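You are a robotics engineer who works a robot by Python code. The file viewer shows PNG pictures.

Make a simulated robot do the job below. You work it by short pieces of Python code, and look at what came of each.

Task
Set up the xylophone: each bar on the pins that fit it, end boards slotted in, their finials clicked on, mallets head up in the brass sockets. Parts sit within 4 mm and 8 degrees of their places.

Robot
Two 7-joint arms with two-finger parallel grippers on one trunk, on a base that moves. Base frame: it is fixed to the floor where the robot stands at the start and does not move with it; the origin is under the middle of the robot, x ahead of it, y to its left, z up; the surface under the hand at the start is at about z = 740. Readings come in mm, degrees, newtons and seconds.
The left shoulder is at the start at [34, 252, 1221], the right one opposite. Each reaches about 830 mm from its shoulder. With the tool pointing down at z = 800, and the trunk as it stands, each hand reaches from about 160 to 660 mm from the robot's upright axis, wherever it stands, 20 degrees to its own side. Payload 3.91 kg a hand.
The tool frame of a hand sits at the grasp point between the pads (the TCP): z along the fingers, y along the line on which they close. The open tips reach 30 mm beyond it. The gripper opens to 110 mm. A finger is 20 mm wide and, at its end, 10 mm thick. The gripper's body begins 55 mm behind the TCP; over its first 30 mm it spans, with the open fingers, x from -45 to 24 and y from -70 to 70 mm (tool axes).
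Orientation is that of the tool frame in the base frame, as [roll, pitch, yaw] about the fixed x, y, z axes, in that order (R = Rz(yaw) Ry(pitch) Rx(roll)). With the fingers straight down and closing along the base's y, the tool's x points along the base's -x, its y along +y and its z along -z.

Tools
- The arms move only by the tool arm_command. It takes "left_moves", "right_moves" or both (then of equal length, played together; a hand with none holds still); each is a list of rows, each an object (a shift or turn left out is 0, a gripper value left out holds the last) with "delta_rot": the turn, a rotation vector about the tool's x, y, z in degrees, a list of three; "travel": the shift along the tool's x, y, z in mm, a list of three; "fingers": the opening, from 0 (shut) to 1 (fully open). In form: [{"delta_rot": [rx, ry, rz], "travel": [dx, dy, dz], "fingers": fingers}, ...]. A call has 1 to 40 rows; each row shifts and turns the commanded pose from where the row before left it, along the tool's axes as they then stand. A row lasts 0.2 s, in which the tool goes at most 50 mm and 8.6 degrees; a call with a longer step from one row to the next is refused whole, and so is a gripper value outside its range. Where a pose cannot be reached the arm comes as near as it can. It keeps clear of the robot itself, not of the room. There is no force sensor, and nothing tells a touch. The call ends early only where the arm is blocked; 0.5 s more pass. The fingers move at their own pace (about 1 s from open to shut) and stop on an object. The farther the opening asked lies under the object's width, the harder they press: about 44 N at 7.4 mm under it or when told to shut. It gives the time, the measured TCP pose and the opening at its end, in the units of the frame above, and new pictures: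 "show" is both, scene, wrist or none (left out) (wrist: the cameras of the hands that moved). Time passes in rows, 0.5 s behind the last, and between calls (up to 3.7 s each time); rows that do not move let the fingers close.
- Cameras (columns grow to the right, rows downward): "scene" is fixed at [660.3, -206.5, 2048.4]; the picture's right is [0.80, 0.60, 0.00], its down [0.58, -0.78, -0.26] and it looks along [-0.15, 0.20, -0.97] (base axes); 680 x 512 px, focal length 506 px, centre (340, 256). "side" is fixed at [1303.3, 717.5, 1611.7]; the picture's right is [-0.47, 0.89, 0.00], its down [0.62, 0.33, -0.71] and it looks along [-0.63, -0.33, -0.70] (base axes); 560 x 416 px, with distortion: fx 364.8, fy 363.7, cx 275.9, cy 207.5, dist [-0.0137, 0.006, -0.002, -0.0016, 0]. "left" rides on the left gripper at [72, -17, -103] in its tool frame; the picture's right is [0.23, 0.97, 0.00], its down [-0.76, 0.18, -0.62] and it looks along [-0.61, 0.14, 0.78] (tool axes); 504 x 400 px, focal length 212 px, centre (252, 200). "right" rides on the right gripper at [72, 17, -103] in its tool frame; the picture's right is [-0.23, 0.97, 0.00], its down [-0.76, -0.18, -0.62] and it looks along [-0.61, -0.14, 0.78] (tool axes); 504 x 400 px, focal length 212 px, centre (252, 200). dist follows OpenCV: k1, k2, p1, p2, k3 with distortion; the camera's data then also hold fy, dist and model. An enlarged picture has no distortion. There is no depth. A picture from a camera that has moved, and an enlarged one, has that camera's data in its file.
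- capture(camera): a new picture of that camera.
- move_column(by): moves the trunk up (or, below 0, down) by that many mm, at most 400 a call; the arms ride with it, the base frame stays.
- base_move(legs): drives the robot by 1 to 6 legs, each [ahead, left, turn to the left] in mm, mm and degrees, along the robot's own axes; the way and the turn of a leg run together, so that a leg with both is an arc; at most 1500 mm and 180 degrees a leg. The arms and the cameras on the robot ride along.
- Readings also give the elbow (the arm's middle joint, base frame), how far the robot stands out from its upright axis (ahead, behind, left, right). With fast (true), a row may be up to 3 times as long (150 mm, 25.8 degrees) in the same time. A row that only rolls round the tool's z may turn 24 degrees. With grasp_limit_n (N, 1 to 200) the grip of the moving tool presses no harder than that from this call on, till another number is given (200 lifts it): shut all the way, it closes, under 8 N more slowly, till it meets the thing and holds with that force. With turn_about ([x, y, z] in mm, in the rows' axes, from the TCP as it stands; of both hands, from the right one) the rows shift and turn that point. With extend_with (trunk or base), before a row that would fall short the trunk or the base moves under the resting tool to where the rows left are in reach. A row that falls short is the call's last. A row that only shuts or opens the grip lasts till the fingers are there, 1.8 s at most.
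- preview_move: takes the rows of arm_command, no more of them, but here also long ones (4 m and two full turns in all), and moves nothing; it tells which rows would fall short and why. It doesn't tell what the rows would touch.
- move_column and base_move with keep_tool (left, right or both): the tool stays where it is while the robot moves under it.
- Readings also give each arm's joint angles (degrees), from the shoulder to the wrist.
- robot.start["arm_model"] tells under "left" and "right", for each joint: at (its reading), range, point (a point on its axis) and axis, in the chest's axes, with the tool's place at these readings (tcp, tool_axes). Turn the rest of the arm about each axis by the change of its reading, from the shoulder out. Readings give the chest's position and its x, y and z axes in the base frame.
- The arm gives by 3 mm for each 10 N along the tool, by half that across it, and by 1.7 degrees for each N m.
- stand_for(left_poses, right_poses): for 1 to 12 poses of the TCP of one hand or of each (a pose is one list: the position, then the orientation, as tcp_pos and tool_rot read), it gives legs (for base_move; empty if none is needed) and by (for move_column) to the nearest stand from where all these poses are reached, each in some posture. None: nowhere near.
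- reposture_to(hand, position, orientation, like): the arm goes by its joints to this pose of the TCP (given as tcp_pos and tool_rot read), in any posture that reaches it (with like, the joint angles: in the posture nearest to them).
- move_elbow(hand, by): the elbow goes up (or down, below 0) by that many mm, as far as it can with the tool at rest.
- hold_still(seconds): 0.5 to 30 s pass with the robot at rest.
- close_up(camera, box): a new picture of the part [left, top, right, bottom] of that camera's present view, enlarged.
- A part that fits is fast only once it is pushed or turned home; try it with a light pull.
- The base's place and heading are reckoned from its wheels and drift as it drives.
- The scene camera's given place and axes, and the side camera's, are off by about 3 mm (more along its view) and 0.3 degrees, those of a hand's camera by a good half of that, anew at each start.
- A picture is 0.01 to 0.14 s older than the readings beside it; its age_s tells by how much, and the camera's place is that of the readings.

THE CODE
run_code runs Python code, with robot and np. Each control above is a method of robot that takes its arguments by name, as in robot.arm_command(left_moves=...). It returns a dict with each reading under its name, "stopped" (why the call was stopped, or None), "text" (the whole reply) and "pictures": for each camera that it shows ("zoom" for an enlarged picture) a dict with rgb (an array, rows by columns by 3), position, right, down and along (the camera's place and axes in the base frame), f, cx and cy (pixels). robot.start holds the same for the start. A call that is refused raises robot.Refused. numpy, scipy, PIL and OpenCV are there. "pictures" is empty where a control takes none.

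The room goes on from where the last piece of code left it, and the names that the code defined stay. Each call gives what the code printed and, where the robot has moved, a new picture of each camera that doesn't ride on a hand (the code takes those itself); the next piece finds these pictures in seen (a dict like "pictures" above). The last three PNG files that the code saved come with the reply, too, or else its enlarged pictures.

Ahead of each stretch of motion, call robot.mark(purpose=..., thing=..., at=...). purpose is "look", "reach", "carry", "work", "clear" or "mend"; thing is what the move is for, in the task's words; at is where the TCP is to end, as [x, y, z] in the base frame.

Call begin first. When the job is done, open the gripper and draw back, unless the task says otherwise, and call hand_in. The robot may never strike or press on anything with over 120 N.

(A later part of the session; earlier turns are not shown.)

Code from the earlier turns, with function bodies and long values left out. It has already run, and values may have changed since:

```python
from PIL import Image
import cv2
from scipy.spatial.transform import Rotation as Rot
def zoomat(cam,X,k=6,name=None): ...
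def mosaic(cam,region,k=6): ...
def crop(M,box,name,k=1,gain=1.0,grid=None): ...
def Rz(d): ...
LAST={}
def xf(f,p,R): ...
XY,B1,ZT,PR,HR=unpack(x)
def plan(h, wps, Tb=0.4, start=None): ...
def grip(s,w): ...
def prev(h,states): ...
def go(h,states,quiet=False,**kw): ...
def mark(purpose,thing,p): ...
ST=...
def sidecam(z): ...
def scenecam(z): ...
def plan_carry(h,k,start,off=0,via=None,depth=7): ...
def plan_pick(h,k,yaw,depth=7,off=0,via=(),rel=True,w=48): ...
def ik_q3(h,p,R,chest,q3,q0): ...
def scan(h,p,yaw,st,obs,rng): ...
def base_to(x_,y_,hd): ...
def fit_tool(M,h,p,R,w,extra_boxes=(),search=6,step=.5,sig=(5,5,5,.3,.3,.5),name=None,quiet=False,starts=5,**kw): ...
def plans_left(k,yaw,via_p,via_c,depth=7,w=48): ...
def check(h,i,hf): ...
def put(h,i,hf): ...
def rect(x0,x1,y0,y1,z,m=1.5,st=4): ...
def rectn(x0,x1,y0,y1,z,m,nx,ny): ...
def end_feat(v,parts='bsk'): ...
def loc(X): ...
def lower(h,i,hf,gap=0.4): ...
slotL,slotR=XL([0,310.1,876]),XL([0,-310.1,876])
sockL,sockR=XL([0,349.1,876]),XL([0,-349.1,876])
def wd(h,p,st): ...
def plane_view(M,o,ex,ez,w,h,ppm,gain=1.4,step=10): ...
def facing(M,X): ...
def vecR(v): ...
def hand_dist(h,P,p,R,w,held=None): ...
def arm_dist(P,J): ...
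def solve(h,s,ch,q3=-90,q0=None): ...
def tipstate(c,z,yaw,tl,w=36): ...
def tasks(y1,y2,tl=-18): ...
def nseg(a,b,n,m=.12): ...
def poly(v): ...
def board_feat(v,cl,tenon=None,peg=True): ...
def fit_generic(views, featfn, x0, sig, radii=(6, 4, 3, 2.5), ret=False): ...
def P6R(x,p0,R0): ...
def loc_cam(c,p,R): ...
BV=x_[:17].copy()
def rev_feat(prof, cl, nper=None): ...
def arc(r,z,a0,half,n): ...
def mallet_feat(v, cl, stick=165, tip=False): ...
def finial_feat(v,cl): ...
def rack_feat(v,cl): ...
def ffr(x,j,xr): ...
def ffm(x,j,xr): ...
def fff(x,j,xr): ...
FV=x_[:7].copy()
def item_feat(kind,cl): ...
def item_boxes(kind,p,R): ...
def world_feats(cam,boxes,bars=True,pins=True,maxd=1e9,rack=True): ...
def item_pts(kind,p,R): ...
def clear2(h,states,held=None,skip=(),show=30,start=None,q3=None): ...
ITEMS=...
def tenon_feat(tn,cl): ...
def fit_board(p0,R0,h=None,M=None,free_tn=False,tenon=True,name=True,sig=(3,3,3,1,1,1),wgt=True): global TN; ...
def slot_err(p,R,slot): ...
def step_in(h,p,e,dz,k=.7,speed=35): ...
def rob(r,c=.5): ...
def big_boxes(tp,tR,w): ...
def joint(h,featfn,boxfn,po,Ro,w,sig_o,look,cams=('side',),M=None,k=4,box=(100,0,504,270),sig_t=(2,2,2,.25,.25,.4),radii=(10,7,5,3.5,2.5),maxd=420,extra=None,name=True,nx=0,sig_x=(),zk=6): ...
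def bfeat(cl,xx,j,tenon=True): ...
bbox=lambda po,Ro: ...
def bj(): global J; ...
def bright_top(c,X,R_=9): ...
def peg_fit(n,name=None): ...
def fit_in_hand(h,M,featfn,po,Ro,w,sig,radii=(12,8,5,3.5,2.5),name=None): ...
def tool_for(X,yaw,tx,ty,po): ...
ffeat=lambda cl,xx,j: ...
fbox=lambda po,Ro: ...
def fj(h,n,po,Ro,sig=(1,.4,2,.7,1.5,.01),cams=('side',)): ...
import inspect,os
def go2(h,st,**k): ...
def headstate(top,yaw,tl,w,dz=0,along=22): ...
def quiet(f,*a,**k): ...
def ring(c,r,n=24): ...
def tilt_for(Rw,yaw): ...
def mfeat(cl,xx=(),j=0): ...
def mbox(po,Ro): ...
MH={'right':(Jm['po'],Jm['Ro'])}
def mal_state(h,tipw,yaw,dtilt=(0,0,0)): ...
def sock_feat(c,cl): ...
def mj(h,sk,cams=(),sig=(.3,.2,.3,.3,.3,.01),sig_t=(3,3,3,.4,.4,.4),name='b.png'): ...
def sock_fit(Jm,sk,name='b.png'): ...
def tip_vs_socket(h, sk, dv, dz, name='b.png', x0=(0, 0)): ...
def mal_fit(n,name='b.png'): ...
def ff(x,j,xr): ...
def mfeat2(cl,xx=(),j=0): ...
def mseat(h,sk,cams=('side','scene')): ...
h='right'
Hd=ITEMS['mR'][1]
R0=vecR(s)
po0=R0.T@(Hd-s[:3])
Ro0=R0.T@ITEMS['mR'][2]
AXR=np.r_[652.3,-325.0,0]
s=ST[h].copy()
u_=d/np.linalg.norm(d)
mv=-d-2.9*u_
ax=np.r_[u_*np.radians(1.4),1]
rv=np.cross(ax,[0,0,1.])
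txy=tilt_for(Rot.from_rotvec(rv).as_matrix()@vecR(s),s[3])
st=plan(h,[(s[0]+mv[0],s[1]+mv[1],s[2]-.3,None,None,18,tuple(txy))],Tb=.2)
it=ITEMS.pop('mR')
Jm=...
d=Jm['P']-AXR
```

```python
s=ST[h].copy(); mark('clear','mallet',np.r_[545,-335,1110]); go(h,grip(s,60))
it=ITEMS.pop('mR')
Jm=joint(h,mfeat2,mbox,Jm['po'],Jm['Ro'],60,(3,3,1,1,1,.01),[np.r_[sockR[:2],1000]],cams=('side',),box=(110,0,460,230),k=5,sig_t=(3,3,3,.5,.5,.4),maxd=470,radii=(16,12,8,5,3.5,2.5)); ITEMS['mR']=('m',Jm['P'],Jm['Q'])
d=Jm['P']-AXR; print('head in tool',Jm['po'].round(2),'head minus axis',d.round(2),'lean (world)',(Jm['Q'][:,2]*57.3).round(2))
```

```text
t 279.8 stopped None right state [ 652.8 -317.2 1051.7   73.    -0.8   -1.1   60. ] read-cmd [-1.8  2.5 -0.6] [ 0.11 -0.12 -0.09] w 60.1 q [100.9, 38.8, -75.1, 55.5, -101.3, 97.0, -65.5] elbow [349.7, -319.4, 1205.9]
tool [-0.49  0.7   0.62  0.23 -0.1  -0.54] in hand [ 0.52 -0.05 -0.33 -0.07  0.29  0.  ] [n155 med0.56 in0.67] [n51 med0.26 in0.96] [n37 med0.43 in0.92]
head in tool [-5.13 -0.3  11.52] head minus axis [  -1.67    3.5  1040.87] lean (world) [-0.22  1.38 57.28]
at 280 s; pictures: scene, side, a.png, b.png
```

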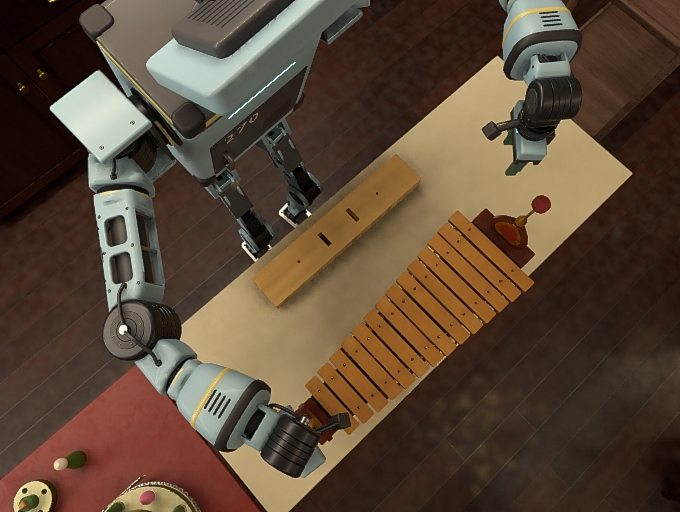

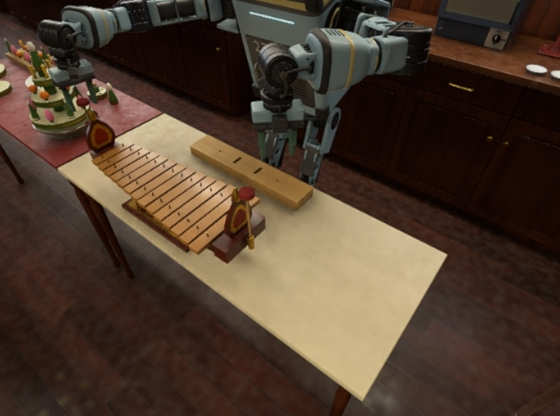

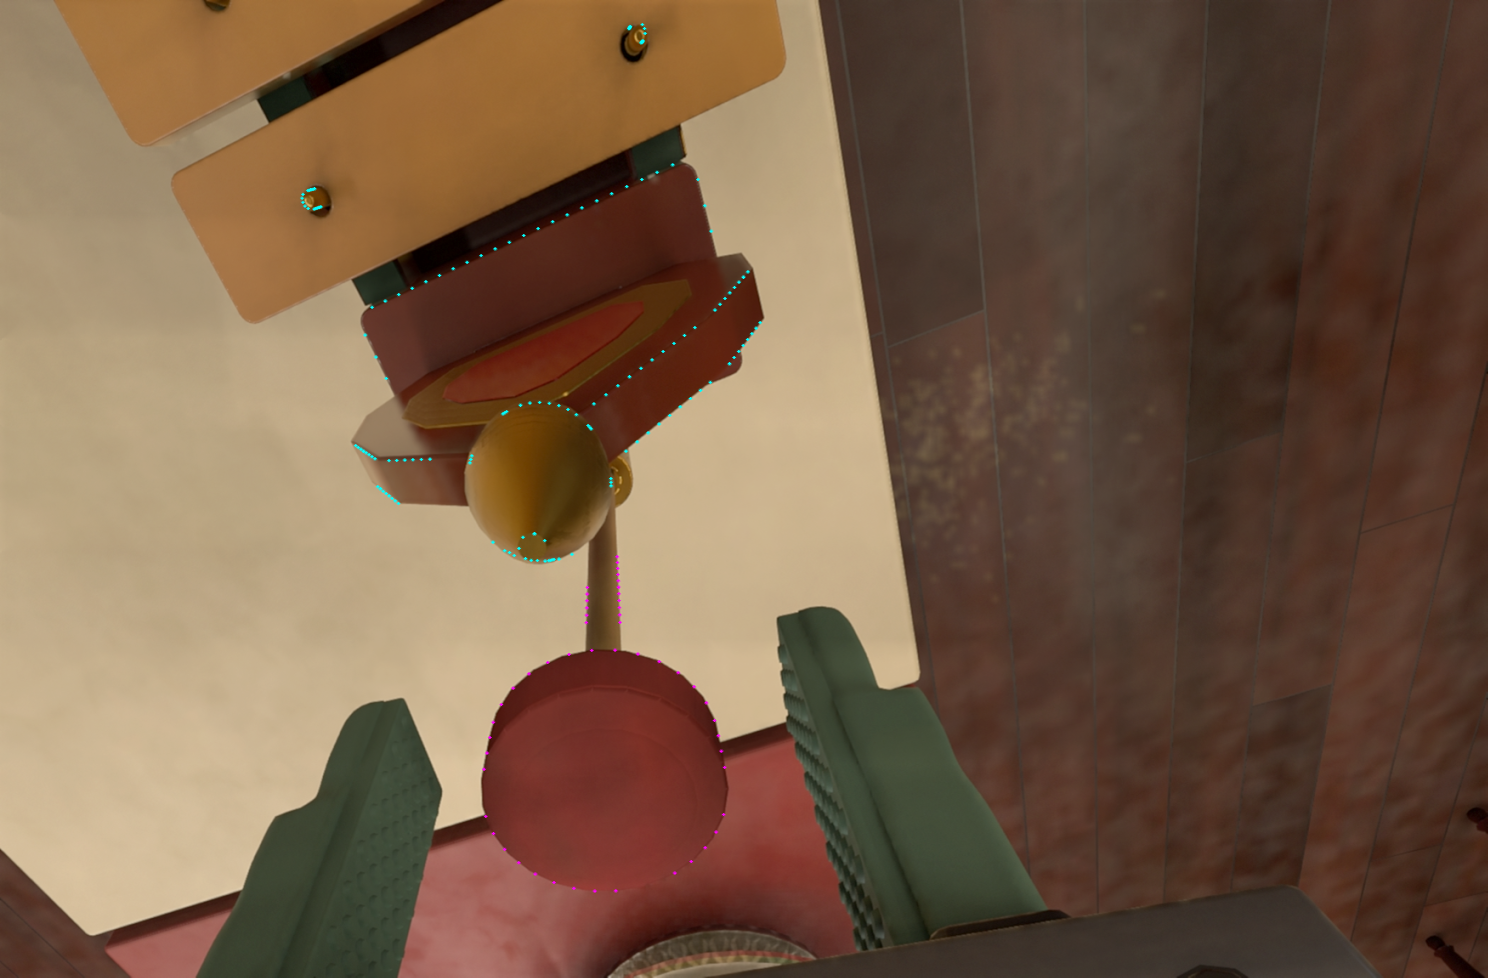

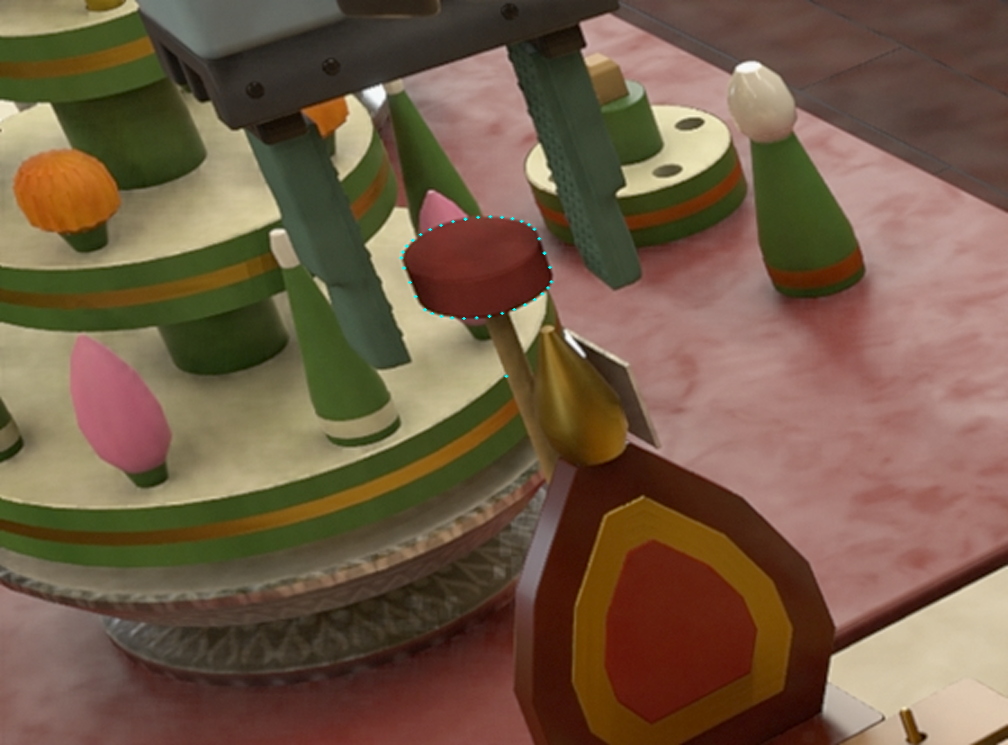

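```python
s=ST[h].copy()
up=plan(h,[(s[0],s[1],1094,None,None,130),(545,-335,1110,None,None,200)],Tb=.35)
clear2(h,up,show=40); prev(h,up)
mark('clear','mallet',up[-1][:3]); go(h,up)
for n in('mR','mL'):
    P_,Q_=mal_fit(n,name='t2.png'); ITEMS[n]=('m',P_,Q_)
os.remove('t2.png')
for n in('bR','bL'):
    p_,R_,_=fit_board(ITEMS[n][1],ITEMS[n][2],None,None,tenon=False,name=False); sl=slotR if n=='bR' else slotL
    print(n,p_.round(2),'minus slot',(Rz(-XY[2])@(p_-np.r_[sl[:2],876])).round(2),'tilt',(Rz(-XY[2])@R_[:,2]*57.3)[:2].round(2))
Ms=mosaic('scene',[270,180,570,470],k=5); crop(Ms,[0,0,1500,1450],'a.png',.95)
Md=mosaic('side',[65,85,285,275],k=6); crop(Md,[0,0,1320,1140],'b.png',1.1,1.15)
```

```text
clear(7 rows, joint margin 11@7): mR/fing 10@1.5; f1/fing 28@0; bR/fing 37@0
preview 7 every row is in reach
t 281.6 stopped None right state [ 545.  -335.  1110.    73.    -0.8   -1.1   60. ] read-cmd [-2.5  0.6  0. ] [ 0.11 -0.12 -0.09] w 60.1 q [101.8, 59.1, -70.7, 86.3, -94.7, 105.3, -54.9] elbow [254.2, -393.4, 1223.0]
mR head top [ 651.2 -320.7 1041.4] lean [-0.4   1.29] at z876 [ 651.7 -324.6  876. ] [n37 med0.41 in0.95] [n37 med0.45 in0.86] [n30 med0.15 in1.00]
mL head top [ 776.6  362.8 1041.4] lean [ 0.91 -0.03] at z876 [774.  363.3 876. ] [n80 med0.32 in0.96] [n80 med0.32 in1.00] [n37 med0.29 in1.00]
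board d [ 0.64  0.58 -0.27 -0.16 -0.43 -0.2 ] sd [0.1  0.1  0.06 0.08 0.09 0.05] [n209 med0.42 in0.88] [n69 med0.43 in0.80]
bR [ 660.68 -286.25  876.13] minus slot [1.26 0.92 0.13] tilt [-0.84 -0.19]
board d [-0.36  0.03 -0.08 -0.    0.55 -0.06] sd [0.07 0.04 0.04 0.03 0.08 0.04] [n199 med0.40 in0.85] [n216 med0.34 in0.83]
bL [765.62 323.43 876.17] minus slot [-0.22 -0.63  0.17] tilt [0.23 0.04]
at 282 s; pictures: scene, side, a.png, b.png
```

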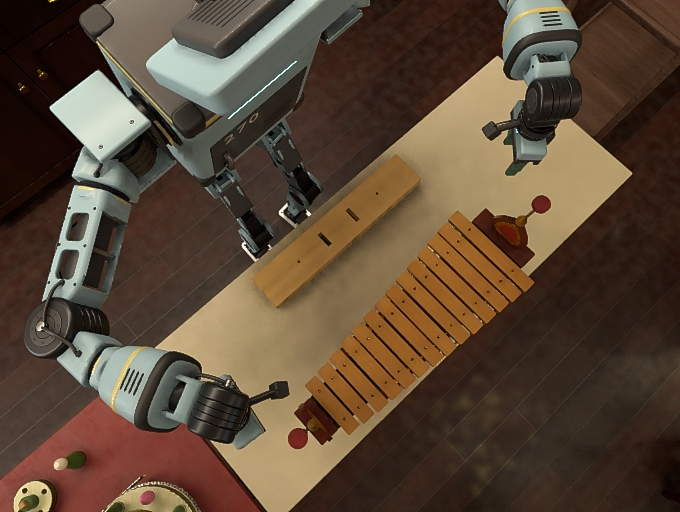

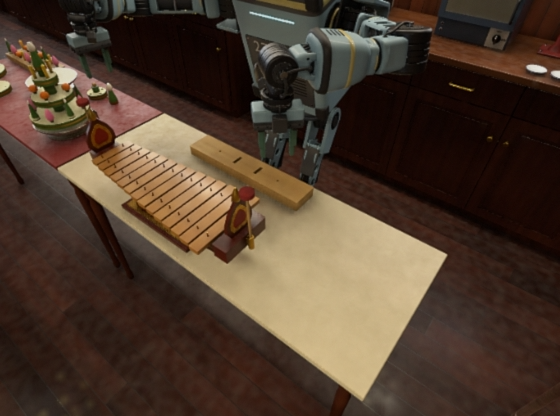

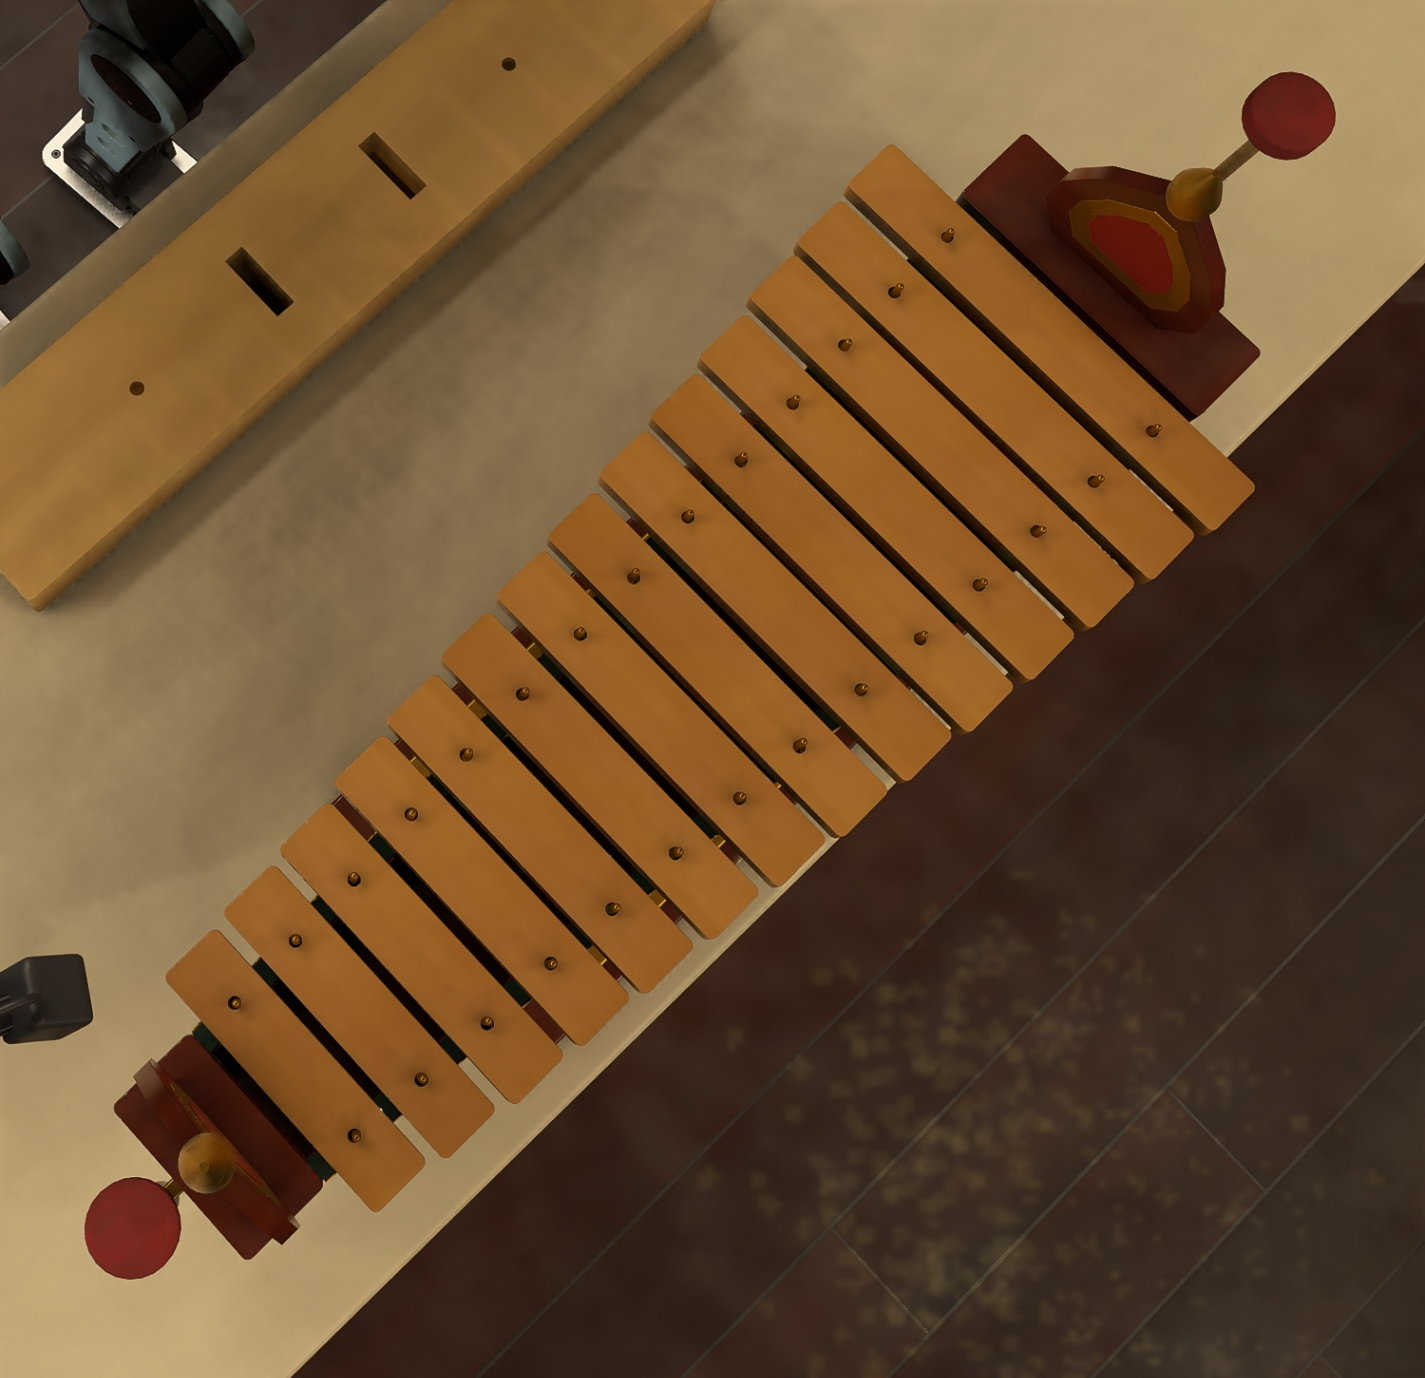

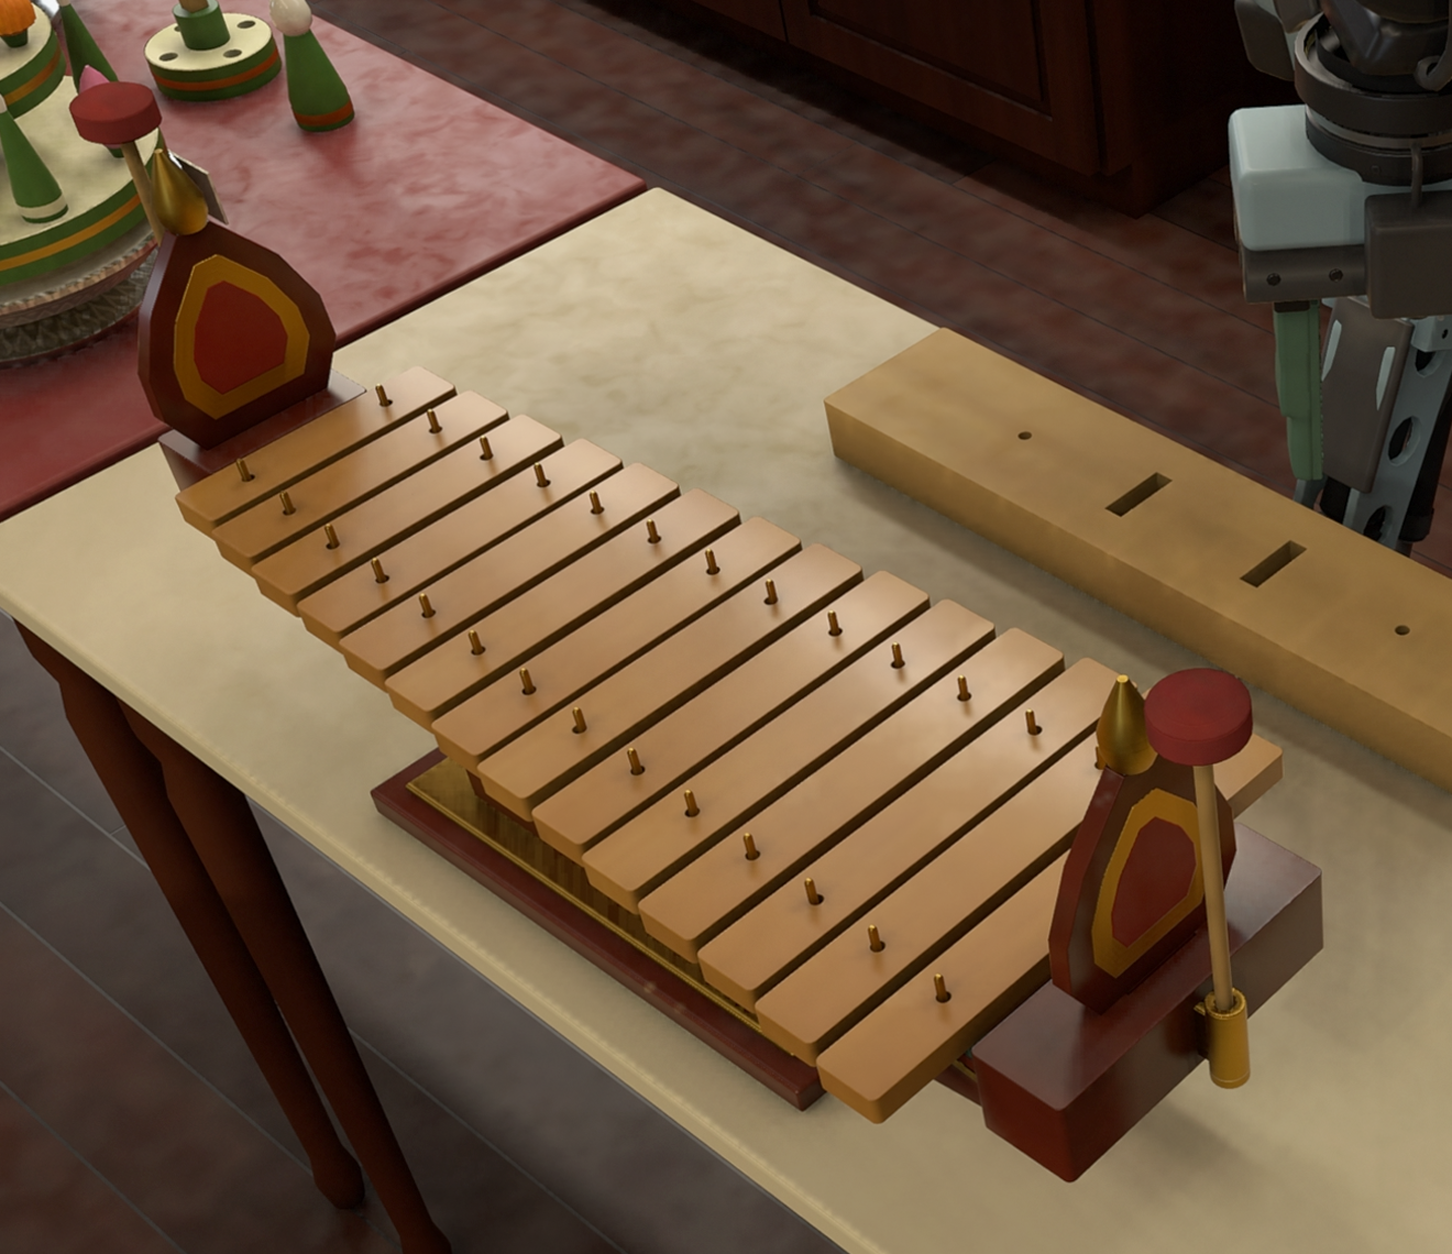

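```python
for n,bn in(('f1','bR'),('f2','bL')):
    X=ITEMS[n][1]; cs_=[sidecam(zoomat('side',X+[0,0,15],6)),scenecam(zoomat('scene',X,6))]
    bx=[b for m,v in ITEMS.items() if m[0]=='m' for b in item_boxes(*v)]
    def ff(x,j,xr): return cs_[j],xf(finial_feat(FV,loc_cam(cs_[j],X,np.eye(3))),X+x[:3],np.eye(3))
    x,sd,info,_=fit_generic([(c,bx) for c in cs_],ff,[0,0,0],[3,3,3],radii=(6,4,3,2.5)); print(n,'base',(X+x).round(2),'board top',round(876.15+BV[8],2),info)
ims=[]
for cam,box in(('side',[0,20,200,170]),('scene',[0,362,260,512])):
    a=robot.start['pictures'][cam]['rgb']; b=robot.capture(camera=cam)['pictures'][cam]['rgb']; l,t,r_,bt=box
    ims.append(cv2.resize(np.hstack([a[t:bt,l:r_],b[t:bt,l:r_]]),(1400,int(1400*(bt-t)/(2*(r_-l)))),interpolation=cv2.INTER_CUBIC))
Image.fromarray(np.vstack(ims)).save('a.png'); print(LAST['left_grip_width'],LAST['right_grip_width'],LAST['left_tcp_pos'],LAST['right_tcp_pos'])
```

```text
f1 base [ 659.88 -286.04  988.19] board top 987.58 [n56 med0.43 in0.75] [n28 med1.12 in0.46]
f2 base [765.64 323.35 987.93] board top 987.58 [n43 med0.48 in0.84] [n59 med0.52 in0.90]
58.6 60.1 [662.6, 388.1, 1111.3] [548.5, -331.9, 1108.7]
at 282 s; pictures: a.png
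```

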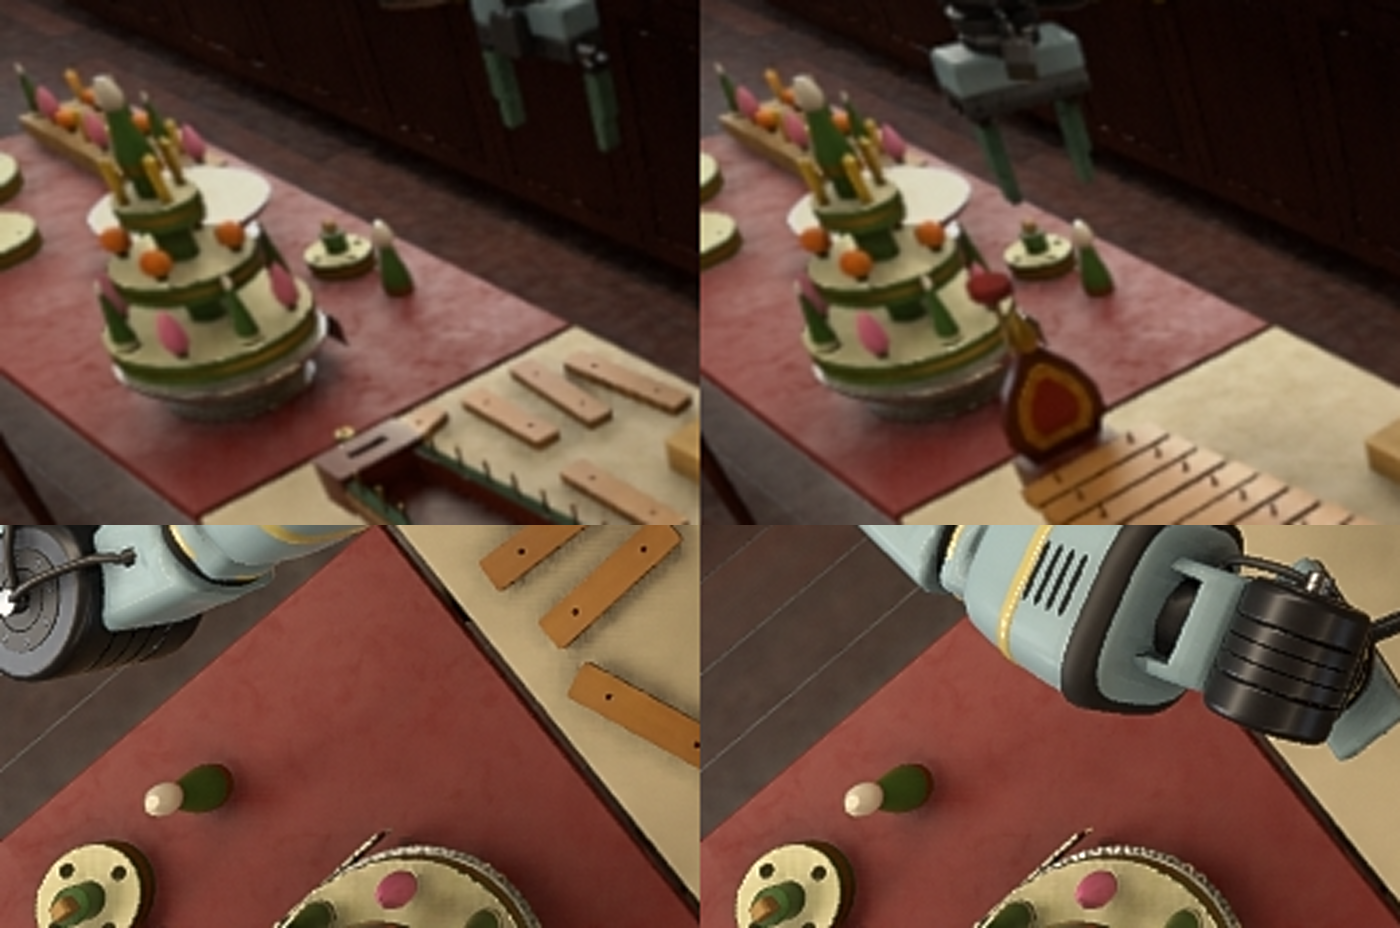

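Request:
hand_in()

```text
Handed in.
```

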